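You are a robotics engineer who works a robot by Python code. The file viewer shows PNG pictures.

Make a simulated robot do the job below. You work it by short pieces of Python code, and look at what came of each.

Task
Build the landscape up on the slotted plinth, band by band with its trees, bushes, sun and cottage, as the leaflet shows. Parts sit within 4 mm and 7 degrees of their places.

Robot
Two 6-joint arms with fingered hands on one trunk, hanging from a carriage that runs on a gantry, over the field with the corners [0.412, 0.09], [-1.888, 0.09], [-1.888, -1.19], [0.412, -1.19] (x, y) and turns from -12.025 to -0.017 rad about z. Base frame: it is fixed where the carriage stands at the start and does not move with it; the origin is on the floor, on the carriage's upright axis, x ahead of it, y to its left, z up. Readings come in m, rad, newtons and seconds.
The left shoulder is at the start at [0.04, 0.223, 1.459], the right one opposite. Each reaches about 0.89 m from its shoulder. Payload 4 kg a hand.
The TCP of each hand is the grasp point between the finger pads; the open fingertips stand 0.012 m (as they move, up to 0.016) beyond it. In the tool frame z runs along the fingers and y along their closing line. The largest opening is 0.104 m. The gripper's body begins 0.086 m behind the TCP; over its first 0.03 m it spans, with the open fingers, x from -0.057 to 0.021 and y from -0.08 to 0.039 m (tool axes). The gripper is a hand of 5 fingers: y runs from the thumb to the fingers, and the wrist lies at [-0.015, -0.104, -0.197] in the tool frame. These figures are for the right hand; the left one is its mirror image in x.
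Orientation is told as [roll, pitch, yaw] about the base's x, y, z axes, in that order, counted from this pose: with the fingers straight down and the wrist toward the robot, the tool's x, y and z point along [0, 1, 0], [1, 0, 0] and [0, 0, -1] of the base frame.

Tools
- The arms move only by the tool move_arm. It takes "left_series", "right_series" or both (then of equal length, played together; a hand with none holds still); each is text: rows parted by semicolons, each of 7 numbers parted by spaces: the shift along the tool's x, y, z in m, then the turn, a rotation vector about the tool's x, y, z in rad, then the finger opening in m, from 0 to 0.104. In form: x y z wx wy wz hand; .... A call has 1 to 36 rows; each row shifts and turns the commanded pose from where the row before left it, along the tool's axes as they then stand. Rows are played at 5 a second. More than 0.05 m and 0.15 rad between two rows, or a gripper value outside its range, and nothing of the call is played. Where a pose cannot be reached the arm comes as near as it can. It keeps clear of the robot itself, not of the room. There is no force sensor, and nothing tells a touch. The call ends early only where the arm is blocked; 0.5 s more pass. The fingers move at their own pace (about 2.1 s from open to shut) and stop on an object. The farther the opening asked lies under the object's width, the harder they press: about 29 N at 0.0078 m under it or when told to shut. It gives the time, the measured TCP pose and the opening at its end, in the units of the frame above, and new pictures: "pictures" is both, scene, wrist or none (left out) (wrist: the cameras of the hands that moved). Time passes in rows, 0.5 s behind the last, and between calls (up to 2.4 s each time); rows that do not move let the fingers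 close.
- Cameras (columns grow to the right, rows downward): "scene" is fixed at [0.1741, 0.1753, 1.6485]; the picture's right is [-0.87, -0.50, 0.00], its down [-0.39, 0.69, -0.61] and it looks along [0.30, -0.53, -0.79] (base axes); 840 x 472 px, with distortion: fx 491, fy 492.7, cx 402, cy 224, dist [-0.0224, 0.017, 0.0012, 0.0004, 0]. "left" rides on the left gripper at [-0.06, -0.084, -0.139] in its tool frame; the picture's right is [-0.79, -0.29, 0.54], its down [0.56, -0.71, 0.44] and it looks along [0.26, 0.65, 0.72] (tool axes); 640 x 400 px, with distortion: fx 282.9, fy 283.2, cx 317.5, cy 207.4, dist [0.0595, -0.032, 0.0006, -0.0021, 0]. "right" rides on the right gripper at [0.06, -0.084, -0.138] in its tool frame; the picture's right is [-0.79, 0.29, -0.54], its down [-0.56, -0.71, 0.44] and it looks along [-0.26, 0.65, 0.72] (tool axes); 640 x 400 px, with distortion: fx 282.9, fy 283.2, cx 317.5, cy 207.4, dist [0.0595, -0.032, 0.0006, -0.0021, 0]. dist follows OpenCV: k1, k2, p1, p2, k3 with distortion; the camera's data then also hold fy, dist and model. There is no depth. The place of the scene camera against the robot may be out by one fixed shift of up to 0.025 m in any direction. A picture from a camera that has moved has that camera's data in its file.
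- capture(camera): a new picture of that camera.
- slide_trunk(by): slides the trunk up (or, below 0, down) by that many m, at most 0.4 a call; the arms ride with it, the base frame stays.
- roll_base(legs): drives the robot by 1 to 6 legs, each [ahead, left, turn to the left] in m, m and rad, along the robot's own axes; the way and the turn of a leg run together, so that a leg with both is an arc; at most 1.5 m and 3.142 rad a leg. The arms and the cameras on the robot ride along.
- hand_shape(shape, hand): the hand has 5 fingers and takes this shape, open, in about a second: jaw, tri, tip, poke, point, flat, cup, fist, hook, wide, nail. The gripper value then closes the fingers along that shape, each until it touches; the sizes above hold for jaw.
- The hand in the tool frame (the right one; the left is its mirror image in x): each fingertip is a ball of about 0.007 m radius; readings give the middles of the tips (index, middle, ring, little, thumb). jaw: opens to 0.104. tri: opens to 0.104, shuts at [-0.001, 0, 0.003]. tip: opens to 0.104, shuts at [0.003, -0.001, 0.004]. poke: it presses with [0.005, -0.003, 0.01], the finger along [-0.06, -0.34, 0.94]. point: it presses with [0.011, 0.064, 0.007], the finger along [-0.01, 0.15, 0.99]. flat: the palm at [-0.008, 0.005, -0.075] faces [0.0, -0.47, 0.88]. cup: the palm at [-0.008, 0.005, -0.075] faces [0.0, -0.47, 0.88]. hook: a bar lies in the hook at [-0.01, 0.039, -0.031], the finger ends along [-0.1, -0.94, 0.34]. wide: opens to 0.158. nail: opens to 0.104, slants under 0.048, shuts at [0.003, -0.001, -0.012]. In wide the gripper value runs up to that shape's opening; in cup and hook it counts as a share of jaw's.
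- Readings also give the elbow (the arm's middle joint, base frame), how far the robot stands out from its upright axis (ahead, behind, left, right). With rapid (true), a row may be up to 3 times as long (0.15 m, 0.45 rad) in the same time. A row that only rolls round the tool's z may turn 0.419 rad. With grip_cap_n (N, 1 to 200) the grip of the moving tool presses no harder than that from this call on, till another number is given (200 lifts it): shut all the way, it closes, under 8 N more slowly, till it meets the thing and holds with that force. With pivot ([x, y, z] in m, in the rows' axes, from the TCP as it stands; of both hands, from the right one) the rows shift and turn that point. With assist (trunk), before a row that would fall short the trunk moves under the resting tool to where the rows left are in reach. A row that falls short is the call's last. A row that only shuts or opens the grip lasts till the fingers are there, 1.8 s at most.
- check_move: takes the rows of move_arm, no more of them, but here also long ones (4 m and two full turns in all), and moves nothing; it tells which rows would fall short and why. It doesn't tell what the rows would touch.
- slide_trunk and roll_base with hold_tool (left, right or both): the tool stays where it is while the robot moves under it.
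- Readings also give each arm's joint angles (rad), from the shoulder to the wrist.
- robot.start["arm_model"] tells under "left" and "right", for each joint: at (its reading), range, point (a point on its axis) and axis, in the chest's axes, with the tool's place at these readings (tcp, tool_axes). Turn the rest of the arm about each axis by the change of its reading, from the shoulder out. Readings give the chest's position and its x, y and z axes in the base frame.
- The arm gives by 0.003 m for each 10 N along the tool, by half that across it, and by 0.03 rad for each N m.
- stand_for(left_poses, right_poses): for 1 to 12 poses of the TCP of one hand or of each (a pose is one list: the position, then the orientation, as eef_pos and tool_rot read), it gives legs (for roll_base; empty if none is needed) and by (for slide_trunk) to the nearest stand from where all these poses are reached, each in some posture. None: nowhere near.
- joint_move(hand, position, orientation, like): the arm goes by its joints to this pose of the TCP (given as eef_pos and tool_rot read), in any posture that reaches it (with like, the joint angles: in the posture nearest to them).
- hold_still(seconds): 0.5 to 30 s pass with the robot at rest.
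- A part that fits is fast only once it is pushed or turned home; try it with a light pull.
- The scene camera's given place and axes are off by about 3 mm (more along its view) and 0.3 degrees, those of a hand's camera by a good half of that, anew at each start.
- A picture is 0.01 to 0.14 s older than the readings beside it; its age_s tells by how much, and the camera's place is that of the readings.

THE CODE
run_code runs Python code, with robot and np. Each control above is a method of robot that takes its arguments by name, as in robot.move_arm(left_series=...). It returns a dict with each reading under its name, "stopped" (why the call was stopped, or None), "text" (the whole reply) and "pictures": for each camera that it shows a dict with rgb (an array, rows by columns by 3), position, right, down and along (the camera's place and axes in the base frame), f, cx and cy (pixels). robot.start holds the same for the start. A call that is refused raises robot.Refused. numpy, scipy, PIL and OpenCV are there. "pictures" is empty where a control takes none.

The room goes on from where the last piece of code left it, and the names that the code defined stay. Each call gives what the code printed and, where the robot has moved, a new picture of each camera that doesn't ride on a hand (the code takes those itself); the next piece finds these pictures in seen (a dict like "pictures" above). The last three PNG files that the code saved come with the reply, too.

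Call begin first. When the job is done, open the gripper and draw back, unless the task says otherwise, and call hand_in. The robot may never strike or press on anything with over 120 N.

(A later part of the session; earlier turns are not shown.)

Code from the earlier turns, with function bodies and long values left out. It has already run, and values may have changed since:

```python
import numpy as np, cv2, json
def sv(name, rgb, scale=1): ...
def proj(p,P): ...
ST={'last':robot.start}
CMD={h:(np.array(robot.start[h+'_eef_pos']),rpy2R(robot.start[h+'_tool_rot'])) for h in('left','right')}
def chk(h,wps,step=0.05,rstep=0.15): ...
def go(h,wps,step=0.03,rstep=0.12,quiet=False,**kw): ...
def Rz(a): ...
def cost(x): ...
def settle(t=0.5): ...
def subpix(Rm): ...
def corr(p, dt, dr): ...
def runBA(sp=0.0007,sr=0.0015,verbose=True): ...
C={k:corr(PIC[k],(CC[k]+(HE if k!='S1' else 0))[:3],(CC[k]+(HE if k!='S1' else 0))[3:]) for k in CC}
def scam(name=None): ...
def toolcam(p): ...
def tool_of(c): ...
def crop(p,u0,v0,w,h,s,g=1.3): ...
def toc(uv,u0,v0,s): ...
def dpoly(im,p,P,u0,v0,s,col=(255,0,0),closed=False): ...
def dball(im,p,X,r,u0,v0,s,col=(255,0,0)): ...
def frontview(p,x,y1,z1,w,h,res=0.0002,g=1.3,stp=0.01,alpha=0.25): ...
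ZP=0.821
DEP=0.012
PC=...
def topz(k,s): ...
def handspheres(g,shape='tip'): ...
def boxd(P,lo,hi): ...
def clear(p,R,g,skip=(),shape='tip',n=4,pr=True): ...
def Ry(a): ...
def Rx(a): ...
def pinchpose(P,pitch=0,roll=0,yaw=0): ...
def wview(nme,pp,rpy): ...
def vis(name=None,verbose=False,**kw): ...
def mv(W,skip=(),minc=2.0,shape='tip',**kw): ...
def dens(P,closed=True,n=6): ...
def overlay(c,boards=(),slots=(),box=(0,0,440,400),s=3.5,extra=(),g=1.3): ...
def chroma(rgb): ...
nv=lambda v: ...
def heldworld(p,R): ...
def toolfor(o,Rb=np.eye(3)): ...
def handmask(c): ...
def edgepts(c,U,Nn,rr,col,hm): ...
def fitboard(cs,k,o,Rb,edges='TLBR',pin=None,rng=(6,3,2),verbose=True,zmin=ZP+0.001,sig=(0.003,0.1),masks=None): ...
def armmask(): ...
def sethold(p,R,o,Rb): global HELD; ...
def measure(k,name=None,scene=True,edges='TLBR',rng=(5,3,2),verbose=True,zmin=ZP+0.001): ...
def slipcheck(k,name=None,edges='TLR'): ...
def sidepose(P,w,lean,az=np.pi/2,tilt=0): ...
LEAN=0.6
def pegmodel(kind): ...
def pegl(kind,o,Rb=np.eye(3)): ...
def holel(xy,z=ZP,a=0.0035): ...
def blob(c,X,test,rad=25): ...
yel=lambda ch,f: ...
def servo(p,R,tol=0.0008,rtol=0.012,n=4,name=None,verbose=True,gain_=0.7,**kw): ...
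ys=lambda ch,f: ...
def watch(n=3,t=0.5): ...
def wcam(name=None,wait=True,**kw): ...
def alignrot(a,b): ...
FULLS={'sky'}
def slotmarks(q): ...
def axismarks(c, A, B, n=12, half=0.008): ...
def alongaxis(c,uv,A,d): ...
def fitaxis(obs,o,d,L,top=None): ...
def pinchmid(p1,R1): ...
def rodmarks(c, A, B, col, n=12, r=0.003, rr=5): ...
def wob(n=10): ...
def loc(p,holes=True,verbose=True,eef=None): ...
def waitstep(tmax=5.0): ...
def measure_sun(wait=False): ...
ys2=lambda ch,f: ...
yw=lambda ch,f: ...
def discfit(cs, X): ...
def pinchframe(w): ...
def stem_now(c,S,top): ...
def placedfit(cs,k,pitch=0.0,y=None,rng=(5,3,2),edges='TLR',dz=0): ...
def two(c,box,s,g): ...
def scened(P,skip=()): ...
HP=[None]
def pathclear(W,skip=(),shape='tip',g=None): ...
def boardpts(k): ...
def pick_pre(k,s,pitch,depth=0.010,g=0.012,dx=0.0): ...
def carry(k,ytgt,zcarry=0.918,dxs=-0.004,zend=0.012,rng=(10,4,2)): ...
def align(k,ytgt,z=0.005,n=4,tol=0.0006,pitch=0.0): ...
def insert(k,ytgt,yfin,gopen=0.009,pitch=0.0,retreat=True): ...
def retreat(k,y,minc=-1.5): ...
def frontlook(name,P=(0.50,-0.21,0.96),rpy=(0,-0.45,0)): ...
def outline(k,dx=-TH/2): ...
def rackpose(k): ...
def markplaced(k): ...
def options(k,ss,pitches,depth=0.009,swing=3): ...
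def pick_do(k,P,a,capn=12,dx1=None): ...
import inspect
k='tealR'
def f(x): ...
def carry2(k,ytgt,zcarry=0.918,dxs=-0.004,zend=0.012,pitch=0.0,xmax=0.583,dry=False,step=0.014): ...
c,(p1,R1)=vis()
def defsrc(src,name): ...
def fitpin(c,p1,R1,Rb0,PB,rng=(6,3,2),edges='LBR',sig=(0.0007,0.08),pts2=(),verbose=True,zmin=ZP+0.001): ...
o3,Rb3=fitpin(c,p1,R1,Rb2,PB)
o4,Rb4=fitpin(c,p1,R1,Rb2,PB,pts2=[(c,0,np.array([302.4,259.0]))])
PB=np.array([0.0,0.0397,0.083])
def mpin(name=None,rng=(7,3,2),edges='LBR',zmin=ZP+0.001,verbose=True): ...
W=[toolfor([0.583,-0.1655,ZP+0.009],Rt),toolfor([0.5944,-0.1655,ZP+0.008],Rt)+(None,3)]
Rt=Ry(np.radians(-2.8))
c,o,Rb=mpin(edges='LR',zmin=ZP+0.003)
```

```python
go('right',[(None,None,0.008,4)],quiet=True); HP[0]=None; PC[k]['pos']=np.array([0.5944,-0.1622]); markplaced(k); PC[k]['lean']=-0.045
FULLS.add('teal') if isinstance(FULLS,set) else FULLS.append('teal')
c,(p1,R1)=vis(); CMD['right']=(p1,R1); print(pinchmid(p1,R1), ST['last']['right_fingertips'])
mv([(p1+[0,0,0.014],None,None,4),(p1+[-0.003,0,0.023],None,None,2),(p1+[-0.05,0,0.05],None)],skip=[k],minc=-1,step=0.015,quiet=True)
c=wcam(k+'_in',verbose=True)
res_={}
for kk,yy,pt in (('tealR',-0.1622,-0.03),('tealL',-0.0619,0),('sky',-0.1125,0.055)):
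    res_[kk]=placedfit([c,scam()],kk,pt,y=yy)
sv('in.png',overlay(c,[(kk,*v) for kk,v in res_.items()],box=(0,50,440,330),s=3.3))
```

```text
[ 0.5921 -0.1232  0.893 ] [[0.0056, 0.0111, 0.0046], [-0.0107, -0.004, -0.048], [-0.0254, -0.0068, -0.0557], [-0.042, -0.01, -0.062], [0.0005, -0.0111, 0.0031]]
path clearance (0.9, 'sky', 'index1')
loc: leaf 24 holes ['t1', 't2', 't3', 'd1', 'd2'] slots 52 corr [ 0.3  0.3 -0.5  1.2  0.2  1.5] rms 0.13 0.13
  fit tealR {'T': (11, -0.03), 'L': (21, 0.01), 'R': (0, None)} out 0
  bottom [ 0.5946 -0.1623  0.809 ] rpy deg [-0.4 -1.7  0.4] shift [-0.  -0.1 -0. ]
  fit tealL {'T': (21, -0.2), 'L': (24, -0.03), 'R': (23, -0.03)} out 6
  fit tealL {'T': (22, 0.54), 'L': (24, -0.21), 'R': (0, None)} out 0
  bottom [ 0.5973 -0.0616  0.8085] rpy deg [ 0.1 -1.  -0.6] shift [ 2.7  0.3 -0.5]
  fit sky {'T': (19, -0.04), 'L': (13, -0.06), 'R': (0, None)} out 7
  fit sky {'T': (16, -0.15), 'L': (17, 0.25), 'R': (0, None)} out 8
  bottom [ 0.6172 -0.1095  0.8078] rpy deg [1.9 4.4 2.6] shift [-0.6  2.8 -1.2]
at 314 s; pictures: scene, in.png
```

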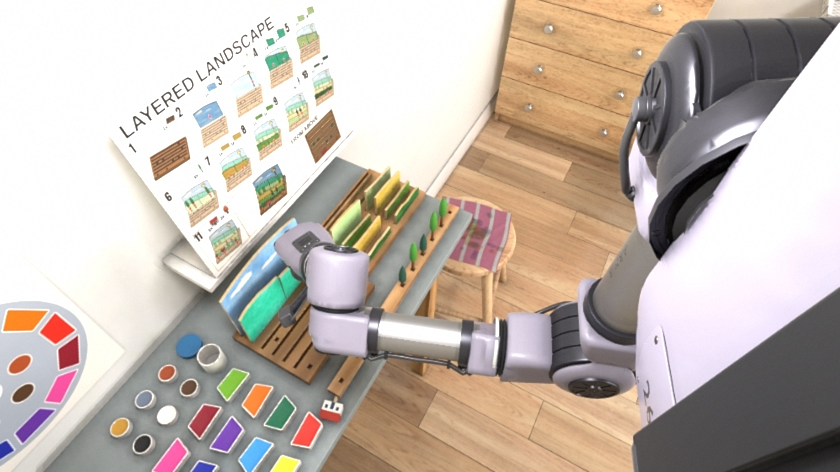

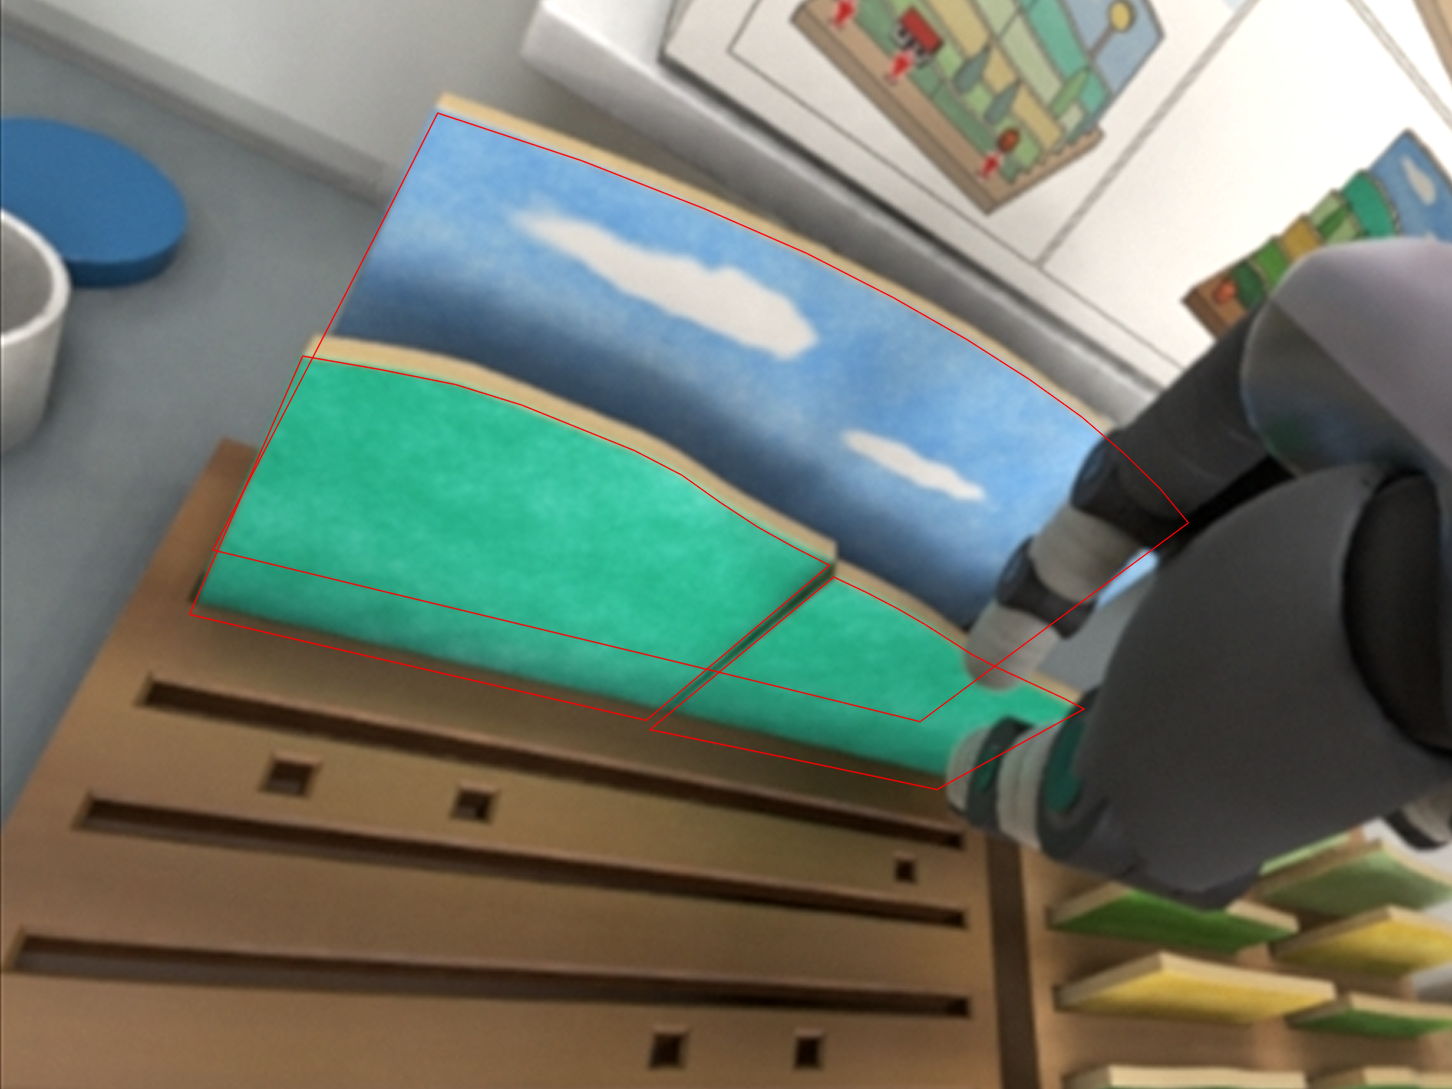

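```python
PC['tealR']['lean']=-0.03
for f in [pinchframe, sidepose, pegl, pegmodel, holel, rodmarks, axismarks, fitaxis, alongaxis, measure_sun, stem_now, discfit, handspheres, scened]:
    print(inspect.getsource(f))
print(LEAN)
```

```text
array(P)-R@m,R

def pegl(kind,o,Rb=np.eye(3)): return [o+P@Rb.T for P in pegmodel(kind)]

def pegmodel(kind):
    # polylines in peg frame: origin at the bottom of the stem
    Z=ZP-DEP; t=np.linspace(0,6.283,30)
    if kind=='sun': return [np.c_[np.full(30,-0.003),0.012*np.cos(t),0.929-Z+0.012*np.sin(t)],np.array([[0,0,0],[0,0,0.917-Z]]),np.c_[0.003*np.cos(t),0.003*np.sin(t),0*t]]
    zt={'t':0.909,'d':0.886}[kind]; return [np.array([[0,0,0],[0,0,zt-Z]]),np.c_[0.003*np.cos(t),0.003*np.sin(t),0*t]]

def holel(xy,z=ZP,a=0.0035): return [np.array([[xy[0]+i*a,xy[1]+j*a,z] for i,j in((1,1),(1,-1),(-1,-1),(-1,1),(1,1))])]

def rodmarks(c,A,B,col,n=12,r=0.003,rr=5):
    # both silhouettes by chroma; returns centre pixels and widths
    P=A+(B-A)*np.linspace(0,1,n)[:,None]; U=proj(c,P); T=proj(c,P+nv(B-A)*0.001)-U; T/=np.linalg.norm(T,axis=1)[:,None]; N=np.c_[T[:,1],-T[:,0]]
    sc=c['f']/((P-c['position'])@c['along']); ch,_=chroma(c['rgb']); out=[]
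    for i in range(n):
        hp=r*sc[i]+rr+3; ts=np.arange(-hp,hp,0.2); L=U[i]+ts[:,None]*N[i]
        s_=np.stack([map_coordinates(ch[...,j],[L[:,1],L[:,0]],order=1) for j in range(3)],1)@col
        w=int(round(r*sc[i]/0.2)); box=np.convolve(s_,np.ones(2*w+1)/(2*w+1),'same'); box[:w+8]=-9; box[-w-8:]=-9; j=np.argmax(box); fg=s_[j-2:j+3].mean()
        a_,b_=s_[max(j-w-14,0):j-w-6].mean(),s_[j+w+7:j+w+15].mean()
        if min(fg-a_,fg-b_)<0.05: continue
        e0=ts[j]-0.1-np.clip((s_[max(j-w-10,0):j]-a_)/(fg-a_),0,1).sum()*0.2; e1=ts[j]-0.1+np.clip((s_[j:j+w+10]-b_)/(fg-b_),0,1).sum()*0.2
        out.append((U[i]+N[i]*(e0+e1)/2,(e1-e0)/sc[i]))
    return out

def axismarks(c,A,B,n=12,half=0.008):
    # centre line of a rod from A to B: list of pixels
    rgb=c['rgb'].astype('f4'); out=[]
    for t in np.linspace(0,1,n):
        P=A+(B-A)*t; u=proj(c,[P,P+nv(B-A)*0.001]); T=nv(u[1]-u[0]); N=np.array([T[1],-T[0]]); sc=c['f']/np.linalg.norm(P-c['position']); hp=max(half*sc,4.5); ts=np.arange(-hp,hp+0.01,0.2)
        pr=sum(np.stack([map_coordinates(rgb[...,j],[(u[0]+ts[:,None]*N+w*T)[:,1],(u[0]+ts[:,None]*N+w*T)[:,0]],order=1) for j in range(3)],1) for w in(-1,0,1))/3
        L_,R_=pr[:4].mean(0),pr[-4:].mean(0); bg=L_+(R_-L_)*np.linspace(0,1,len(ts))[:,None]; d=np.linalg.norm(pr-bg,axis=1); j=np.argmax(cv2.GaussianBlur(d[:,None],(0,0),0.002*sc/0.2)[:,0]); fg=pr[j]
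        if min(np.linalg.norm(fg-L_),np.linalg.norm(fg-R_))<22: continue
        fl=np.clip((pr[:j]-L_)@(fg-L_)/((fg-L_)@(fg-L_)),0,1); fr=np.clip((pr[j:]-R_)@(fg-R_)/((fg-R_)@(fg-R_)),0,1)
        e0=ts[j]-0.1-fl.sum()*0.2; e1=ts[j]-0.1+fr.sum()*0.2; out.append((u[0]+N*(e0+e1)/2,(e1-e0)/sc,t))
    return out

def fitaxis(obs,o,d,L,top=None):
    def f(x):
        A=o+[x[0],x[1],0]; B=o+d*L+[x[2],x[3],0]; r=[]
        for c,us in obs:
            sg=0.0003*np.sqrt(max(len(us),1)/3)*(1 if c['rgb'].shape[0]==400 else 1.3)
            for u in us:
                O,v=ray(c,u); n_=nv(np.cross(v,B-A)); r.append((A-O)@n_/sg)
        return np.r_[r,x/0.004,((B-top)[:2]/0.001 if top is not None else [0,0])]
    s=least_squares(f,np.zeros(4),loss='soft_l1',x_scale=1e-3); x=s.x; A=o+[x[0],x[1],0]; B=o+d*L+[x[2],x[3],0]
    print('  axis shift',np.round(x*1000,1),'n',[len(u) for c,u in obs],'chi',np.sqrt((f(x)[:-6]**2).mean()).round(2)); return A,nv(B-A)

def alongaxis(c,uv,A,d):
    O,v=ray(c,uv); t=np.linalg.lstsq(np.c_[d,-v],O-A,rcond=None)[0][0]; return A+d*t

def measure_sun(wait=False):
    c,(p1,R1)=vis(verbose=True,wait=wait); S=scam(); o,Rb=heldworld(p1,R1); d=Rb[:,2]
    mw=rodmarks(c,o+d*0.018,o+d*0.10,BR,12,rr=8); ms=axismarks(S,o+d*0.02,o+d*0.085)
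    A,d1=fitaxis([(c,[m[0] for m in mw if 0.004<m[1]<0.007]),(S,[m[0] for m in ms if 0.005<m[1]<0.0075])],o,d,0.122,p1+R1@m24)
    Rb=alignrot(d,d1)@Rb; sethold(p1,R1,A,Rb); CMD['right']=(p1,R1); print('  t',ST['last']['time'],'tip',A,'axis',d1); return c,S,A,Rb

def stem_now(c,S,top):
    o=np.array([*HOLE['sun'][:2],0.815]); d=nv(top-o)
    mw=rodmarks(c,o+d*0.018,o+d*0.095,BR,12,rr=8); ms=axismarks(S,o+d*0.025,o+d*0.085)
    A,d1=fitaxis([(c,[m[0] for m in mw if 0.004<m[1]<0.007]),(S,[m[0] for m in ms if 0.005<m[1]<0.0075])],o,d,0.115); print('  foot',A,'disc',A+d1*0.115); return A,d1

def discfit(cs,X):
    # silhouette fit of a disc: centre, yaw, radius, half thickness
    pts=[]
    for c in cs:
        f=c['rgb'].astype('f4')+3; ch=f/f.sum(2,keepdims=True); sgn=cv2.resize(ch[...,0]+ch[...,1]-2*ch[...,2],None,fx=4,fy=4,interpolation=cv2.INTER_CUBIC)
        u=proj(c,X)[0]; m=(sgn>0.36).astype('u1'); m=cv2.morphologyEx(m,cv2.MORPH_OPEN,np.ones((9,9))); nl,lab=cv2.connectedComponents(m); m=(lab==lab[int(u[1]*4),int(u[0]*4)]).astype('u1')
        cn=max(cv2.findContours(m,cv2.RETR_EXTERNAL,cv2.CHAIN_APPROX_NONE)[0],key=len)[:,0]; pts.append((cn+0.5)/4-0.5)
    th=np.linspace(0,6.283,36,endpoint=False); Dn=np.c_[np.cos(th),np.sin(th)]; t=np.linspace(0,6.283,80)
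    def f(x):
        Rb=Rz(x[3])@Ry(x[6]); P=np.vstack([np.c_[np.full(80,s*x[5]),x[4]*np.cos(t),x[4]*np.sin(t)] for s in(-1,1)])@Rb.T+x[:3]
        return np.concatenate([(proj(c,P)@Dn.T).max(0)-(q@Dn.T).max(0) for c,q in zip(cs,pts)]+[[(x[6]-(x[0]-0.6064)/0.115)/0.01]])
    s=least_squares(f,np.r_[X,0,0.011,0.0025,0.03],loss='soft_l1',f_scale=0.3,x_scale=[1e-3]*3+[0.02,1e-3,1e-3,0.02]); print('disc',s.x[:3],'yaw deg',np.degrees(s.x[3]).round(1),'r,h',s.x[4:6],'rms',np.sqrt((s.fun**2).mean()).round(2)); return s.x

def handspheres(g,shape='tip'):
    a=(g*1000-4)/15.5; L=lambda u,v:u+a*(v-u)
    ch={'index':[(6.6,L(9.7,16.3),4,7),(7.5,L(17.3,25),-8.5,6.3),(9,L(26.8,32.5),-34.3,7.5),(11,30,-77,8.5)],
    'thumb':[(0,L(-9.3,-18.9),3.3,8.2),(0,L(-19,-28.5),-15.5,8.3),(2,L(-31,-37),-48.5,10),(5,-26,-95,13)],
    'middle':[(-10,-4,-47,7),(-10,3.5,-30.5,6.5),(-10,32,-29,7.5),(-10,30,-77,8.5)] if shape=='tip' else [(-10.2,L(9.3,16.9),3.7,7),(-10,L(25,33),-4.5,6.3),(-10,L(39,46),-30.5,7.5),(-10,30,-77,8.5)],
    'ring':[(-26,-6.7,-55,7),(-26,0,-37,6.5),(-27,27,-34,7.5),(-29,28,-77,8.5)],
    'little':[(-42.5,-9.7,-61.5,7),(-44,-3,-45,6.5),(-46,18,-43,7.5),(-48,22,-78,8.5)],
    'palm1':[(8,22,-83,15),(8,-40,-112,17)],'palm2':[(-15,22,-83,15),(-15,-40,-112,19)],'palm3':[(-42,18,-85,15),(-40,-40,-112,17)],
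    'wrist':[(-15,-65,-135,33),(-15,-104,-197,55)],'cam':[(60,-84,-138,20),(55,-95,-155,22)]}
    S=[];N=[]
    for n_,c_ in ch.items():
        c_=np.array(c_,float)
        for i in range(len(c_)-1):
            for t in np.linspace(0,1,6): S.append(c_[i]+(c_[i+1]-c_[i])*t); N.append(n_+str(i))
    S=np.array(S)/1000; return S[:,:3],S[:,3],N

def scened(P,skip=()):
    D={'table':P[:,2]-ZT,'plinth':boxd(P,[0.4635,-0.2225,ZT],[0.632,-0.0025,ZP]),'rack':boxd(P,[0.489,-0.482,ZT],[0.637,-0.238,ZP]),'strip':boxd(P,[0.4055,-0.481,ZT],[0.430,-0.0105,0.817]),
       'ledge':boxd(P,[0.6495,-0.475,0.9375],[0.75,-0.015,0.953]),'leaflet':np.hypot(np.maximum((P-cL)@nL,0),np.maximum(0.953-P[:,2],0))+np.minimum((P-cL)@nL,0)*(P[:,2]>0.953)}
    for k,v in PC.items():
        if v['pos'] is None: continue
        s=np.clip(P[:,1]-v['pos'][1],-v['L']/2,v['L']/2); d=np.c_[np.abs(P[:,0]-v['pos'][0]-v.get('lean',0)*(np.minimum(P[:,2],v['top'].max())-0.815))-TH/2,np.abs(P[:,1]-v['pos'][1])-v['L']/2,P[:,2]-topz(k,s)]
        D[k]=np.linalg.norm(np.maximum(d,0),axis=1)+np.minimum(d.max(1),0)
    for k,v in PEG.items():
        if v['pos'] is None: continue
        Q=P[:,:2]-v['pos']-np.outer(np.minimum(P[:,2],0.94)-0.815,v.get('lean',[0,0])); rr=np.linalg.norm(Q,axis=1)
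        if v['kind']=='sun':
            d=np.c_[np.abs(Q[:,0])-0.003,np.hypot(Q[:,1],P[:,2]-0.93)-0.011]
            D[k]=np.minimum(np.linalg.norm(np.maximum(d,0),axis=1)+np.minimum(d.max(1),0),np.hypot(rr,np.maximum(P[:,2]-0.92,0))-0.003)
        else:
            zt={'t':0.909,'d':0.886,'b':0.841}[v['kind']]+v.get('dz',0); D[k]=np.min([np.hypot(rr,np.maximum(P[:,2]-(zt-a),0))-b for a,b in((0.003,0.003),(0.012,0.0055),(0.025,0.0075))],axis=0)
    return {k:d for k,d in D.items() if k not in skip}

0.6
at 314 s; pictures: none, as the robot has not moved
```

```python
D=np.array([0.6146,-0.1815,0.929])
for lean in (0.3,0.45,0.6):
  for w in (0.016,0.02,0.024):
    dz=np.sqrt(0.018**2-(w/2)**2)
    try:
        out=sidepose(D+[-0.001,0,dz],w-0.014,lean)
        print(lean,w,round(dz,4),clear(out[0],out[1],max(w-0.016,0),skip=['sun'],pr=False)[:3])
    except Exception as e: print(e)
```

```text
0.3 0.016 0.0161 [(1.2, 'sky', 'index0'), (3.7, 'leaflet', 'little1'), (27.6, 'ledge', 'index0')]
0.3 0.02 0.015 [(1.5, 'sky', 'index0'), (3.1, 'leaflet', 'little1'), (28.0, 'ledge', 'index0')]
0.3 0.024 0.0134 [(1.6, 'sky', 'index0'), (2.8, 'leaflet', 'little1'), (28.2, 'ledge', 'index0')]
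0.45 0.016 0.0161 [(1.2, 'sky', 'index0'), (13.7, 'leaflet', 'little1'), (27.6, 'ledge', 'index0')]
0.45 0.02 0.015 [(1.4, 'sky', 'thumb0'), (13.2, 'leaflet', 'little1'), (28.0, 'ledge', 'thumb0')]
0.45 0.024 0.0134 [(1.5, 'sky', 'thumb0'), (13.0, 'leaflet', 'little1'), (28.1, 'ledge', 'thumb0')]
0.6 0.016 0.0161 [(1.3, 'sky', 'index0'), (24.0, 'leaflet', 'little1'), (27.7, 'ledge', 'index0')]
0.6 0.02 0.015 [(1.3, 'sky', 'thumb0'), (23.6, 'leaflet', 'little1'), (27.9, 'ledge', 'thumb0')]
0.6 0.024 0.0134 [(1.4, 'sky', 'thumb0'), (23.4, 'leaflet', 'little1'), (28.0, 'ledge', 'thumb0')]
at 314 s; pictures: none, as the robot has not moved
```

```python
p,R=CMD['right']
pS,RS=sidepose(np.array([0.6125,-0.1805,0.960]),0.008,0.55)
pM,RM=sidepose(np.array([0.57,-0.16,0.975]),0.008,0.55)
W=[(p+[0,0,0.025],None),(pM,RM),(pS,RS)]
print(pathclear(W)); r=chk('right',W)
```

```text
(8.6, 'sky', 'index0')
every row is in reach
right fingertips at the last pose, as now bent (base frame): [[0.614, -0.169, 0.96], [0.596, -0.19, 1.008], [0.605, -0.198, 1.021], [0.613, -0.207, 1.034], [0.613, -0.191, 0.959]]
at 314 s; pictures: scene
```

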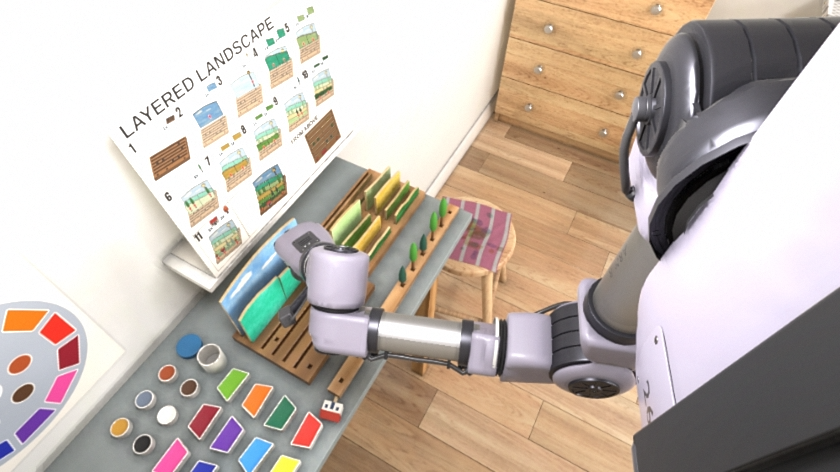

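```python
def tipspose(P,lean,az=np.pi/2,tilt=0,tips=None):
    t=np.array(ST['last']['right_fingertips'] if tips is None else tips); n_=nv(t[0]-t[4]); m=(t[0]+t[4])/2
    z_=np.array([0,0,-1.]); z_=nv(z_-n_*(z_@n_)); B=np.array([n_,np.cross(z_,n_),z_]).T
    R=Rz(az)@Ry(tilt)@Rx(-lean)@B.T; return np.array(P)-R@m,R
def tipsw(p1,R1): return p1+np.array(ST['last']['right_fingertips'])[[0,4]]@R1.T
T8=np.array(ST['last']['right_fingertips'])
pS,RS=tipspose([0.6115,-0.1805,0.958],0.55,tips=T8); pM,RM=tipspose([0.57,-0.16,0.975],0.55,tips=T8)
mv([(p+[0,0,0.025],None),(pM,RM),(pS,RS)],step=0.015,quiet=True)
c,(p1,R1)=vis('sunV',verbose=True); sc=scam(); print(tipsw(p1,R1), np.round((p1-CMD['right'][0])*1000,1))
u=proj(c,D)[0]; us=proj(sc,D)[0]; print(u,us)
sv('a.png',overlay(c,box=(int(u[0])-110,int(u[1])-90,220,170),s=6,extra=pegl('sun',np.array([0.6064,-0.1743,0.809]))))
sv('c.png',overlay(sc,box=(int(us[0])-40,int(us[1])-35,80,70),s=10))
```

```text
path clearance (9.3, 'sky', 'index0')
loc: leaf 0 holes ['t1', 't2', 't3', 'd1', 'b1', 'cot'] slots 53 corr [ 1.3 -0.8  1.  -0.5  1.9  1.2] rms 0.16 0.16
[[ 0.6105 -0.1665  0.9579]
 [ 0.6105 -0.1906  0.9579]] [-0.9  2.6 -0. ]
[264.0439 277.7343] [288.9392 235.1474]
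at 319 s; pictures: scene, a.png, c.png
```

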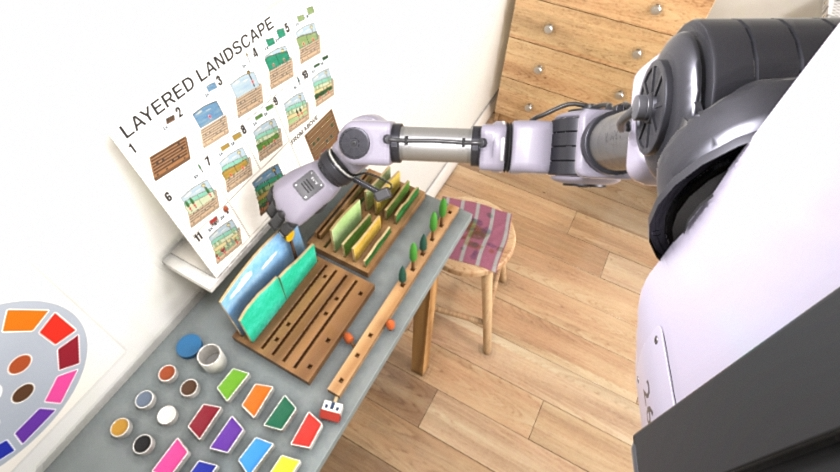

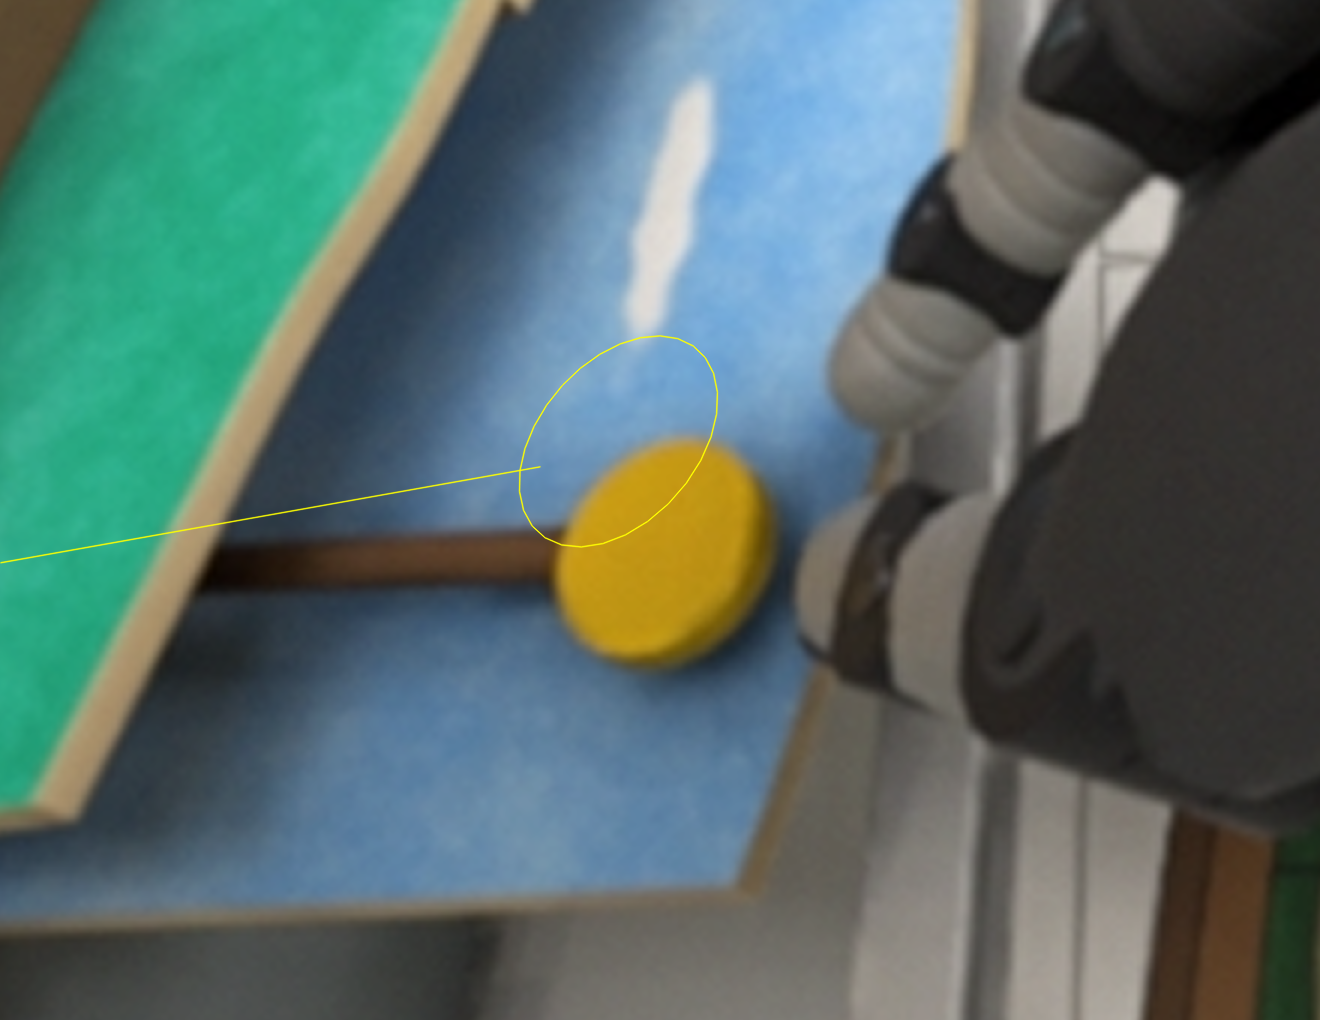

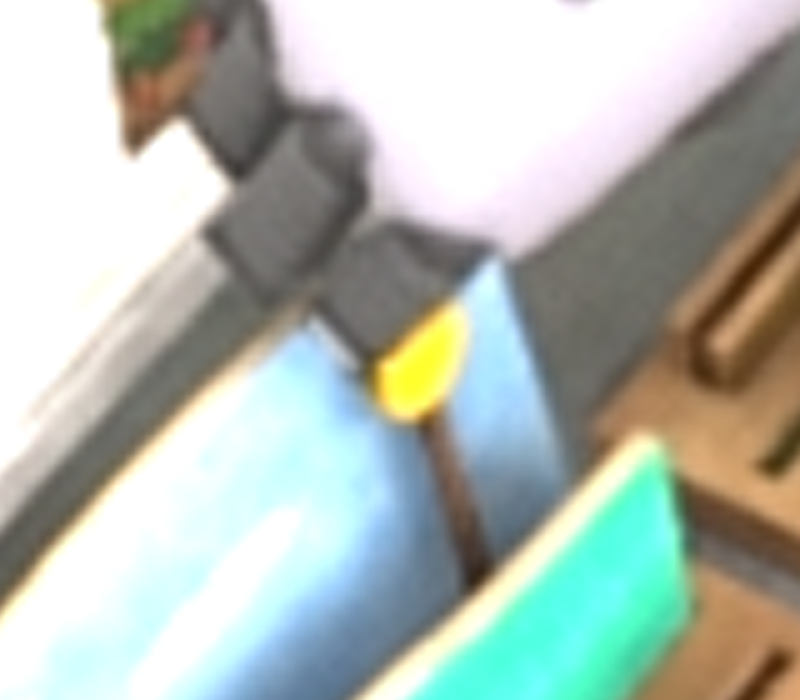

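```python
x=discfit([C['tr0'],C['sunV']],D); D=x[:3].copy(); print(ST['last']['right_fingertips'])
tw=tipsw(p1,R1)
im=overlay(c,box=(int(u[0])-70,int(u[1])-70,160,130),s=8)
for t_,r_ in zip(tw,(0.007,0.007)): dball(im,c,t_,r_,int(u[0])-70,int(u[1])-70,8,(0,255,0))
t=np.linspace(0,6.283,60)
for s_ in(-1,1): dpoly(im,c,D+np.c_[np.full(60,s_*x[5]),x[4]*np.cos(t),x[4]*np.sin(t)]@(Rz(x[3])@Ry(x[6])).T,int(u[0])-70,int(u[1])-70,8,(255,0,0))
sv('a.png',im)
```

```text
disc [ 0.615  -0.1819  0.9291] yaw deg -1.2 r,h [0.0115 0.0026] rms 0.88
[[0.0056, 0.0111, 0.0046], [-0.0102, -0.0036, -0.0462], [-0.0254, -0.0068, -0.0557], [-0.042, -0.01, -0.062], [0.0003, -0.0124, 0.003]]
at 319 s; pictures: a.png
```

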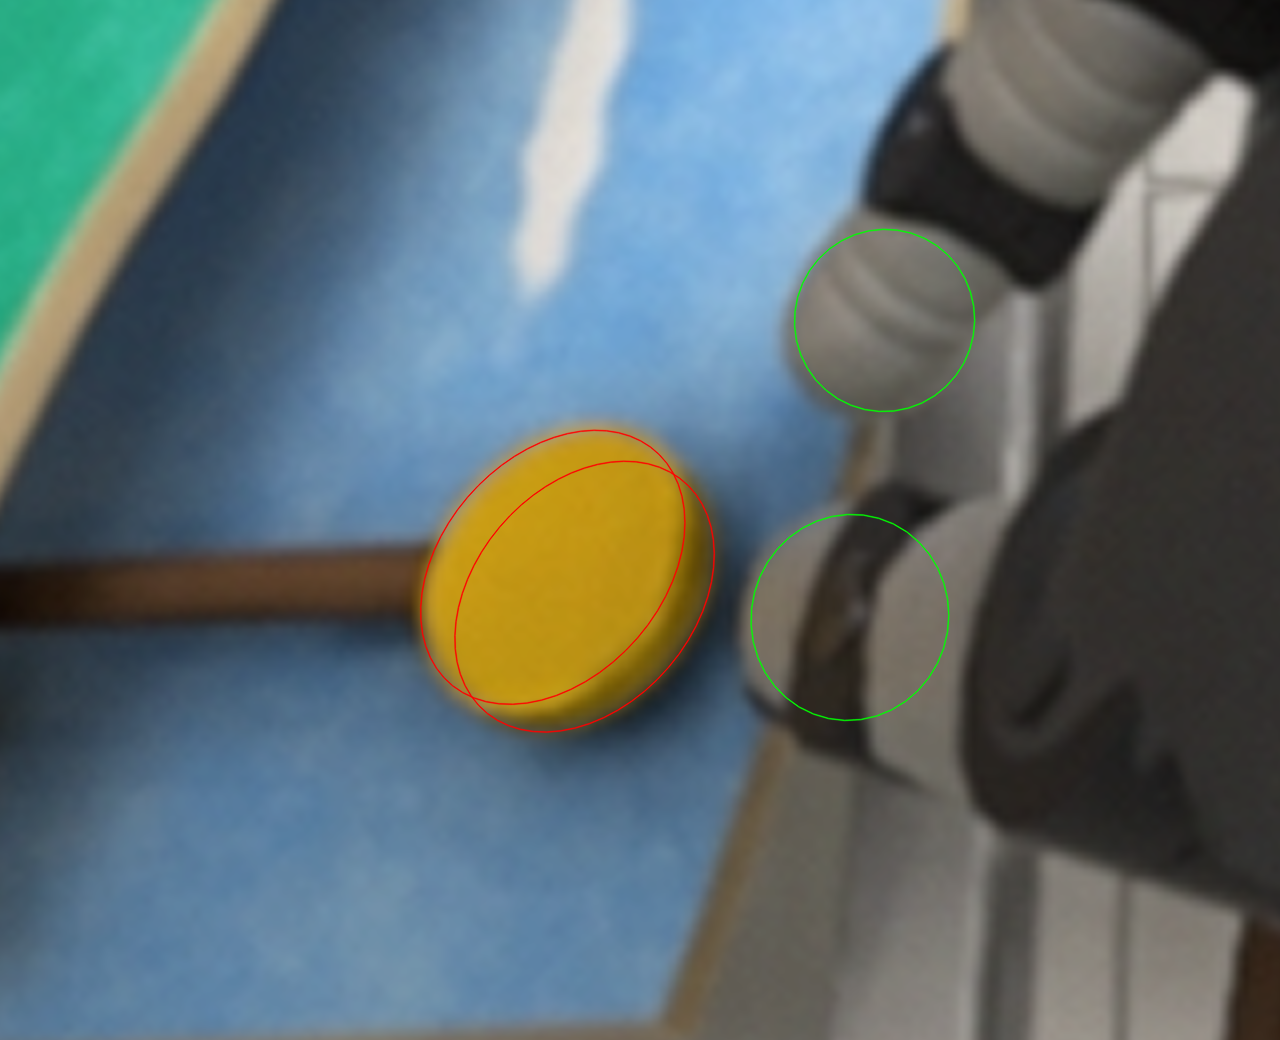

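```python
T8=np.array(ST['last']['right_fingertips'])
pA,RA=tipspose([0.6143,-0.1810,0.9475],0.55,tips=T8); clear(pA,RA,0.008)
CMD['right']=(p1,R1)
c=servo(pA,RA,tol=0.0008,n=3); p1,R1=tool_of(c); print(tipsw(p1,R1))
def sunview(c,p1,R1,Dd,name='a.png'):
    u=proj(c,Dd)[0]; b=(int(u[0])-70,int(u[1])-65); im=overlay(c,box=(*b,160,120),s=7)
    for t_ in tipsw(p1,R1): dball(im,c,t_,0.0075,*b,7,(0,255,0))
    for s_ in(-1,1): dpoly(im,c,Dd+np.c_[np.full(60,s_*0.0026),0.0115*np.cos(t),0.0115*np.sin(t)]@Ry((Dd[0]-0.6064)/0.115).T,*b,7,(255,0,0))
    sv(name,im)
sunview(c,p1,R1,D)
```

```text
[(1.0, 'sky', 'thumb0'), (1.2, 'sun', 'thumb0'), (21.4, 'leaflet', 'little1'), (26.5, 'ledge', 'thumb0')]
 servo 0 err mm [ 0.4 -0.1 -0.5] mrad [ 1.2 -4.4  1.2]
[[ 0.6147 -0.169   0.947 ]
 [ 0.6148 -0.1932  0.947 ]]
at 321 s; pictures: scene, a.png
```

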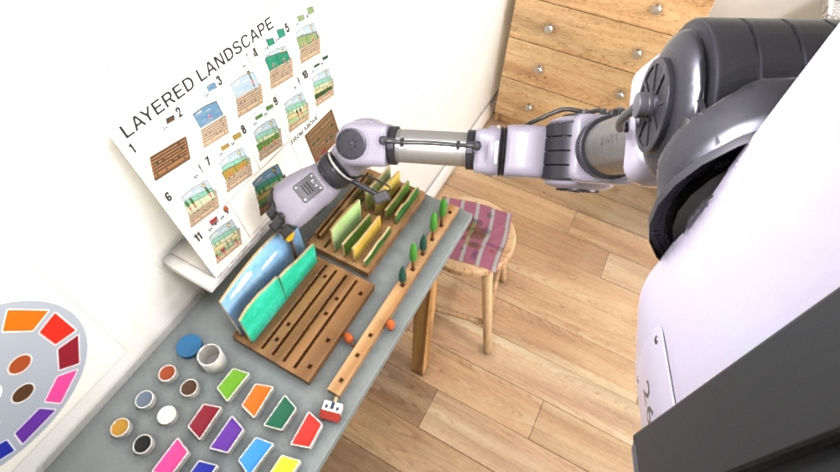

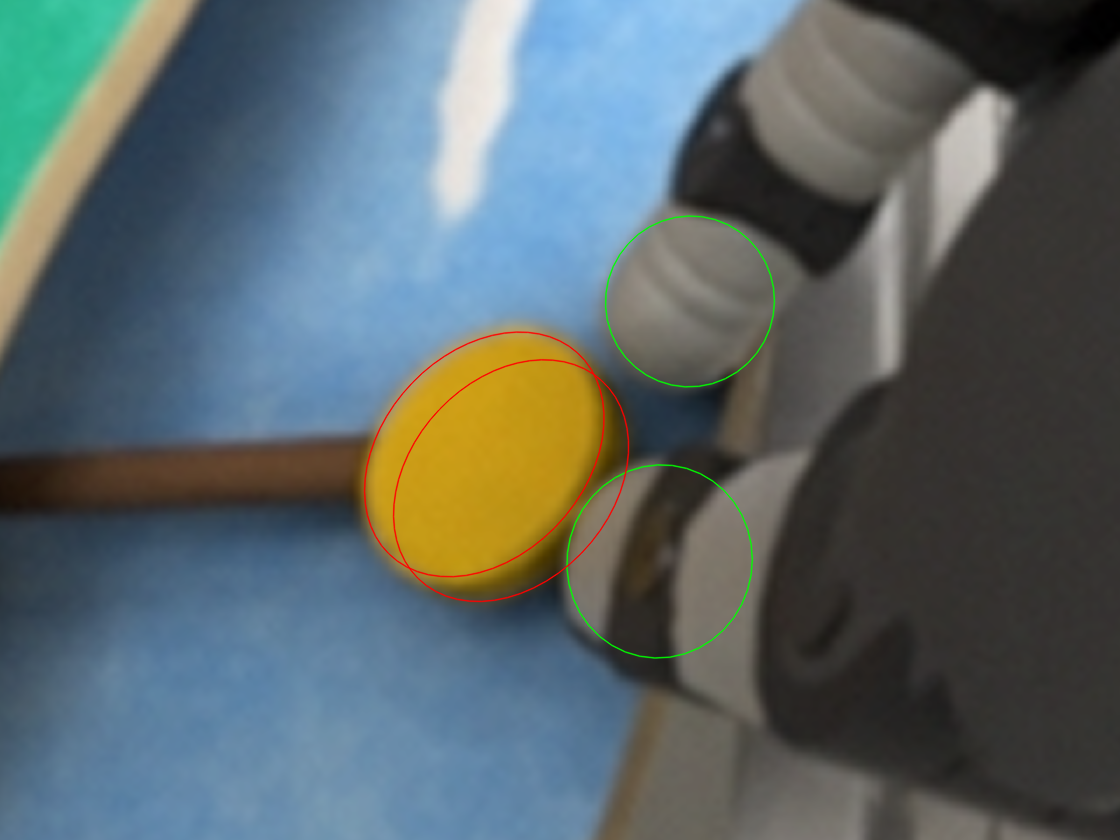

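```python
p,R=CMD['right']
go('right',[(p+[-0.0002,0,-0.0042],None,None,4)],quiet=True)
c,(p1,R1)=vis(); print(tipsw(p1,R1),np.round((p1-CMD['right'][0])*1000,1),ST['last']['right_fingertips'])
sunview(c,p1,R1,D)
```

```text
[[ 0.6143 -0.1691  0.9425]
 [ 0.615  -0.193   0.9437]] [0.1 0.1 0. ] [[0.0059, 0.0109, 0.0047], [-0.0102, -0.0036, -0.0462], [-0.0254, -0.0068, -0.0557], [-0.042, -0.01, -0.062], [-0.0004, -0.0121, 0.0025]]
at 322 s; pictures: scene, a.png
```

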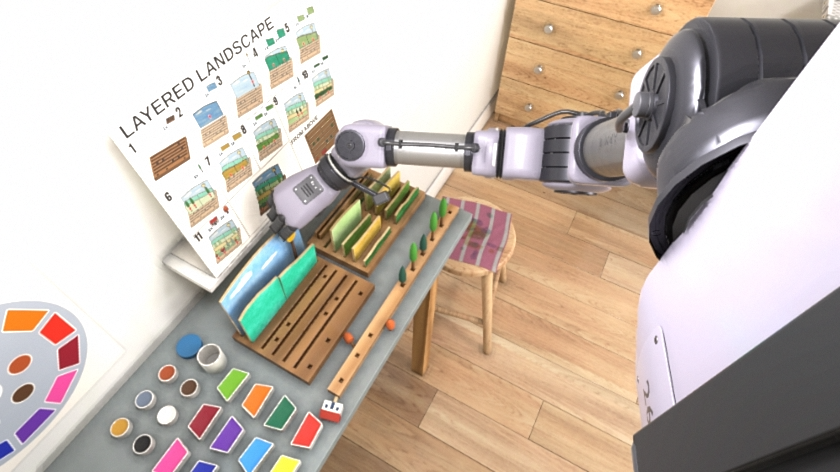

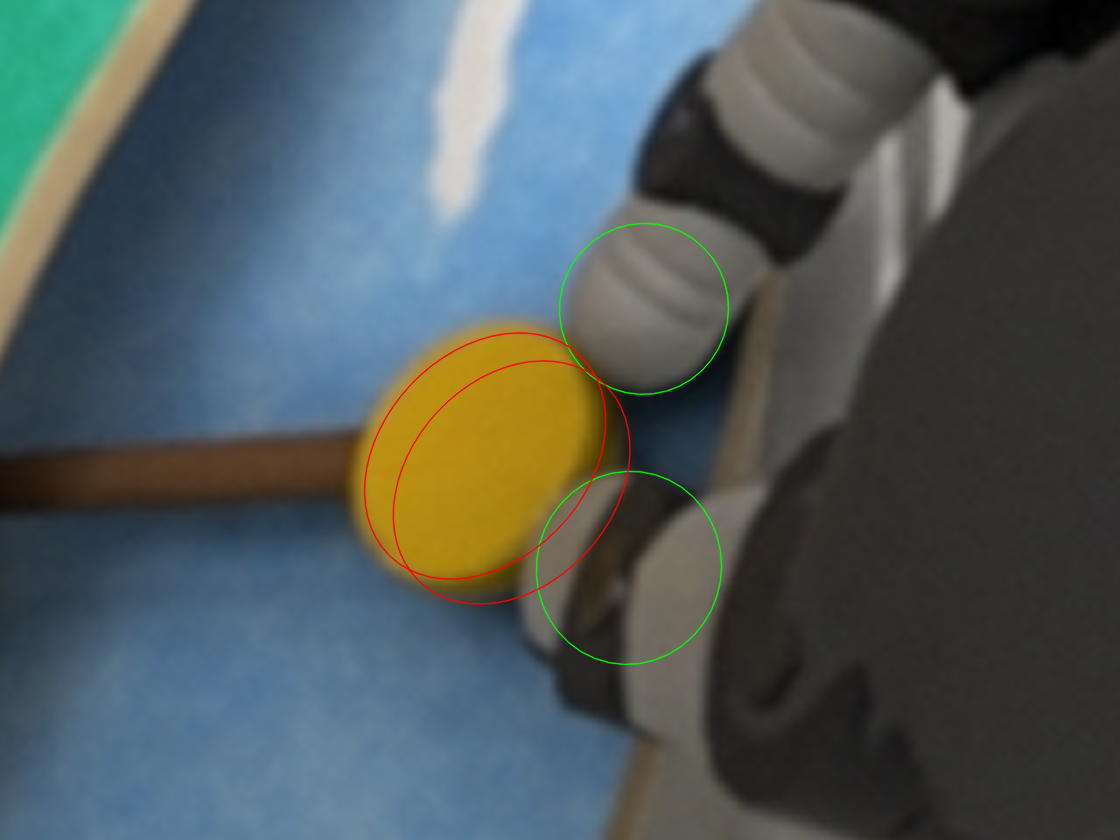

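```python
p,R=CMD['right']
go('right',[(p+[-0.0088,0.0078,0.0],None,None,8)],quiet=True)
c,(p1,R1)=vis('sunU'); print(tipsw(p1,R1),np.round((p1-CMD['right'][0])*1000,1),ST['last']['right_fingertips'])
D0=np.array([0.6064,-0.1743,0.9293])
sunview(c,p1,R1,D0)
sc=scam(); us=proj(sc,D0)[0]
sv('c.png',overlay(sc,box=(int(us[0])-30,int(us[1])-25,70,60),s=12,extra=pegl('sun',np.array([0.6064,-0.1743,0.809]))))
```

```text
[[ 0.6069 -0.1645  0.9434]
 [ 0.6094 -0.1841  0.9448]] [2.1 0.1 0.8] [[0.0057, 0.0076, 0.004], [-0.0098, -0.005, -0.0491], [-0.0256, -0.0065, -0.057], [-0.0422, -0.0086, -0.0627], [-0.0013, -0.0108, 0.0029]]
at 325 s; pictures: scene, a.png, c.png
```

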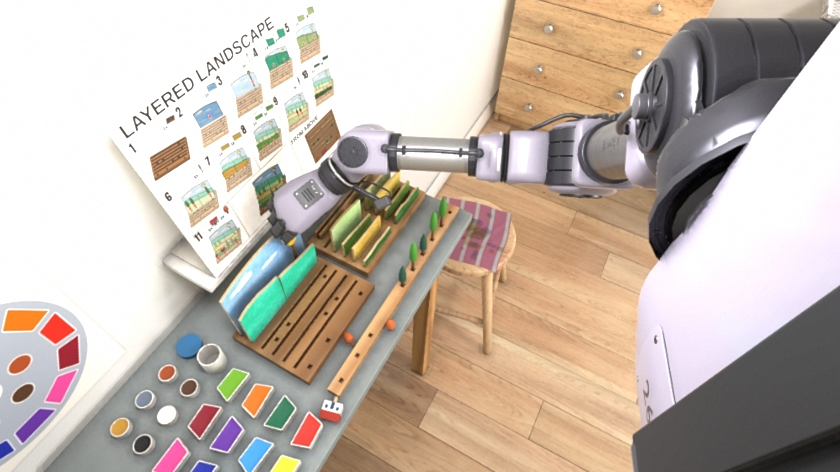

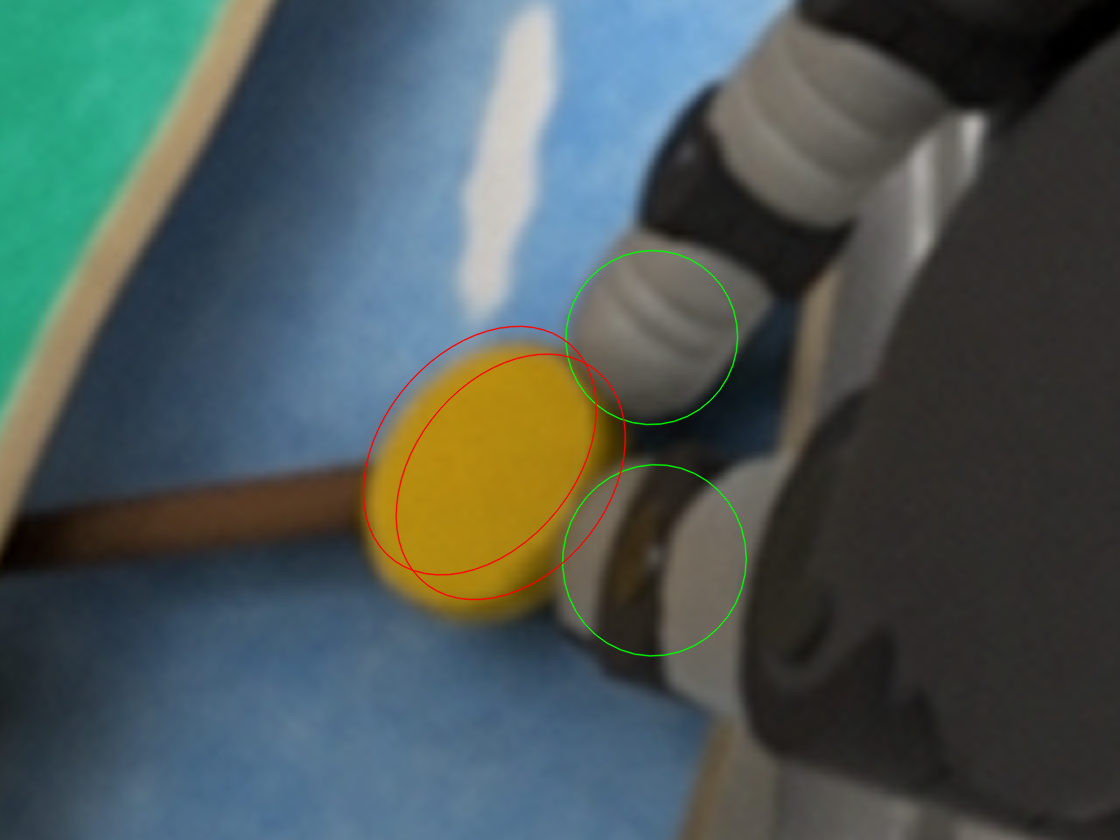

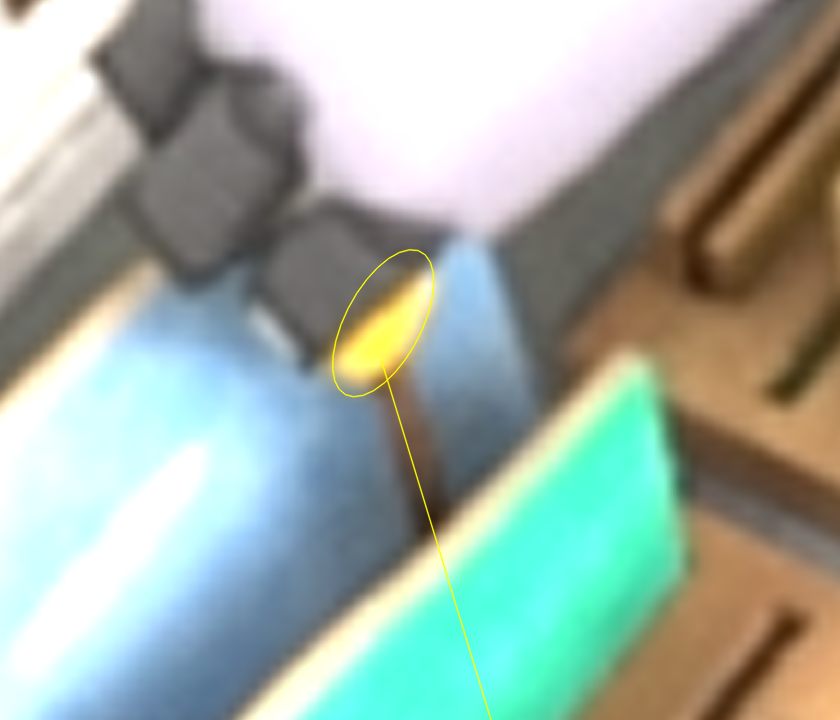

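```python
p,R=CMD['right']
go('right',[(p+[-0.0015,0.0012,0.0003],None,None,3),(p+[-0.0013,0.0012,0.004],None,None,5),(p+[-0.0013,0.0012,0.014],None,None,3)],quiet=True)
settle(1.0)
c,(p1,R1)=vis('sunU'); print(tipsw(p1,R1),np.round((p1-CMD['right'][0])*1000,1),ST['last']['right_fingertips'])
sunview(c,p1,R1,D0)
sc=scam(); us=proj(sc,D0)[0]
sv('c.png',overlay(sc,box=(int(us[0])-30,int(us[1])-25,70,60),s=12,extra=pegl('sun',np.array([0.6064,-0.1743,0.809]))))
```

```text
[[ 0.6044 -0.1611  0.9558]
 [ 0.6051 -0.184   0.9559]] [ 0.7  0.4 -1.1] [[0.0058, 0.0096, 0.004], [-0.0098, -0.0041, -0.0467], [-0.0262, -0.0065, -0.0557], [-0.0421, -0.0101, -0.0621], [0.0002, -0.0125, 0.0028]]
at 329 s; pictures: scene, a.png, c.png
```

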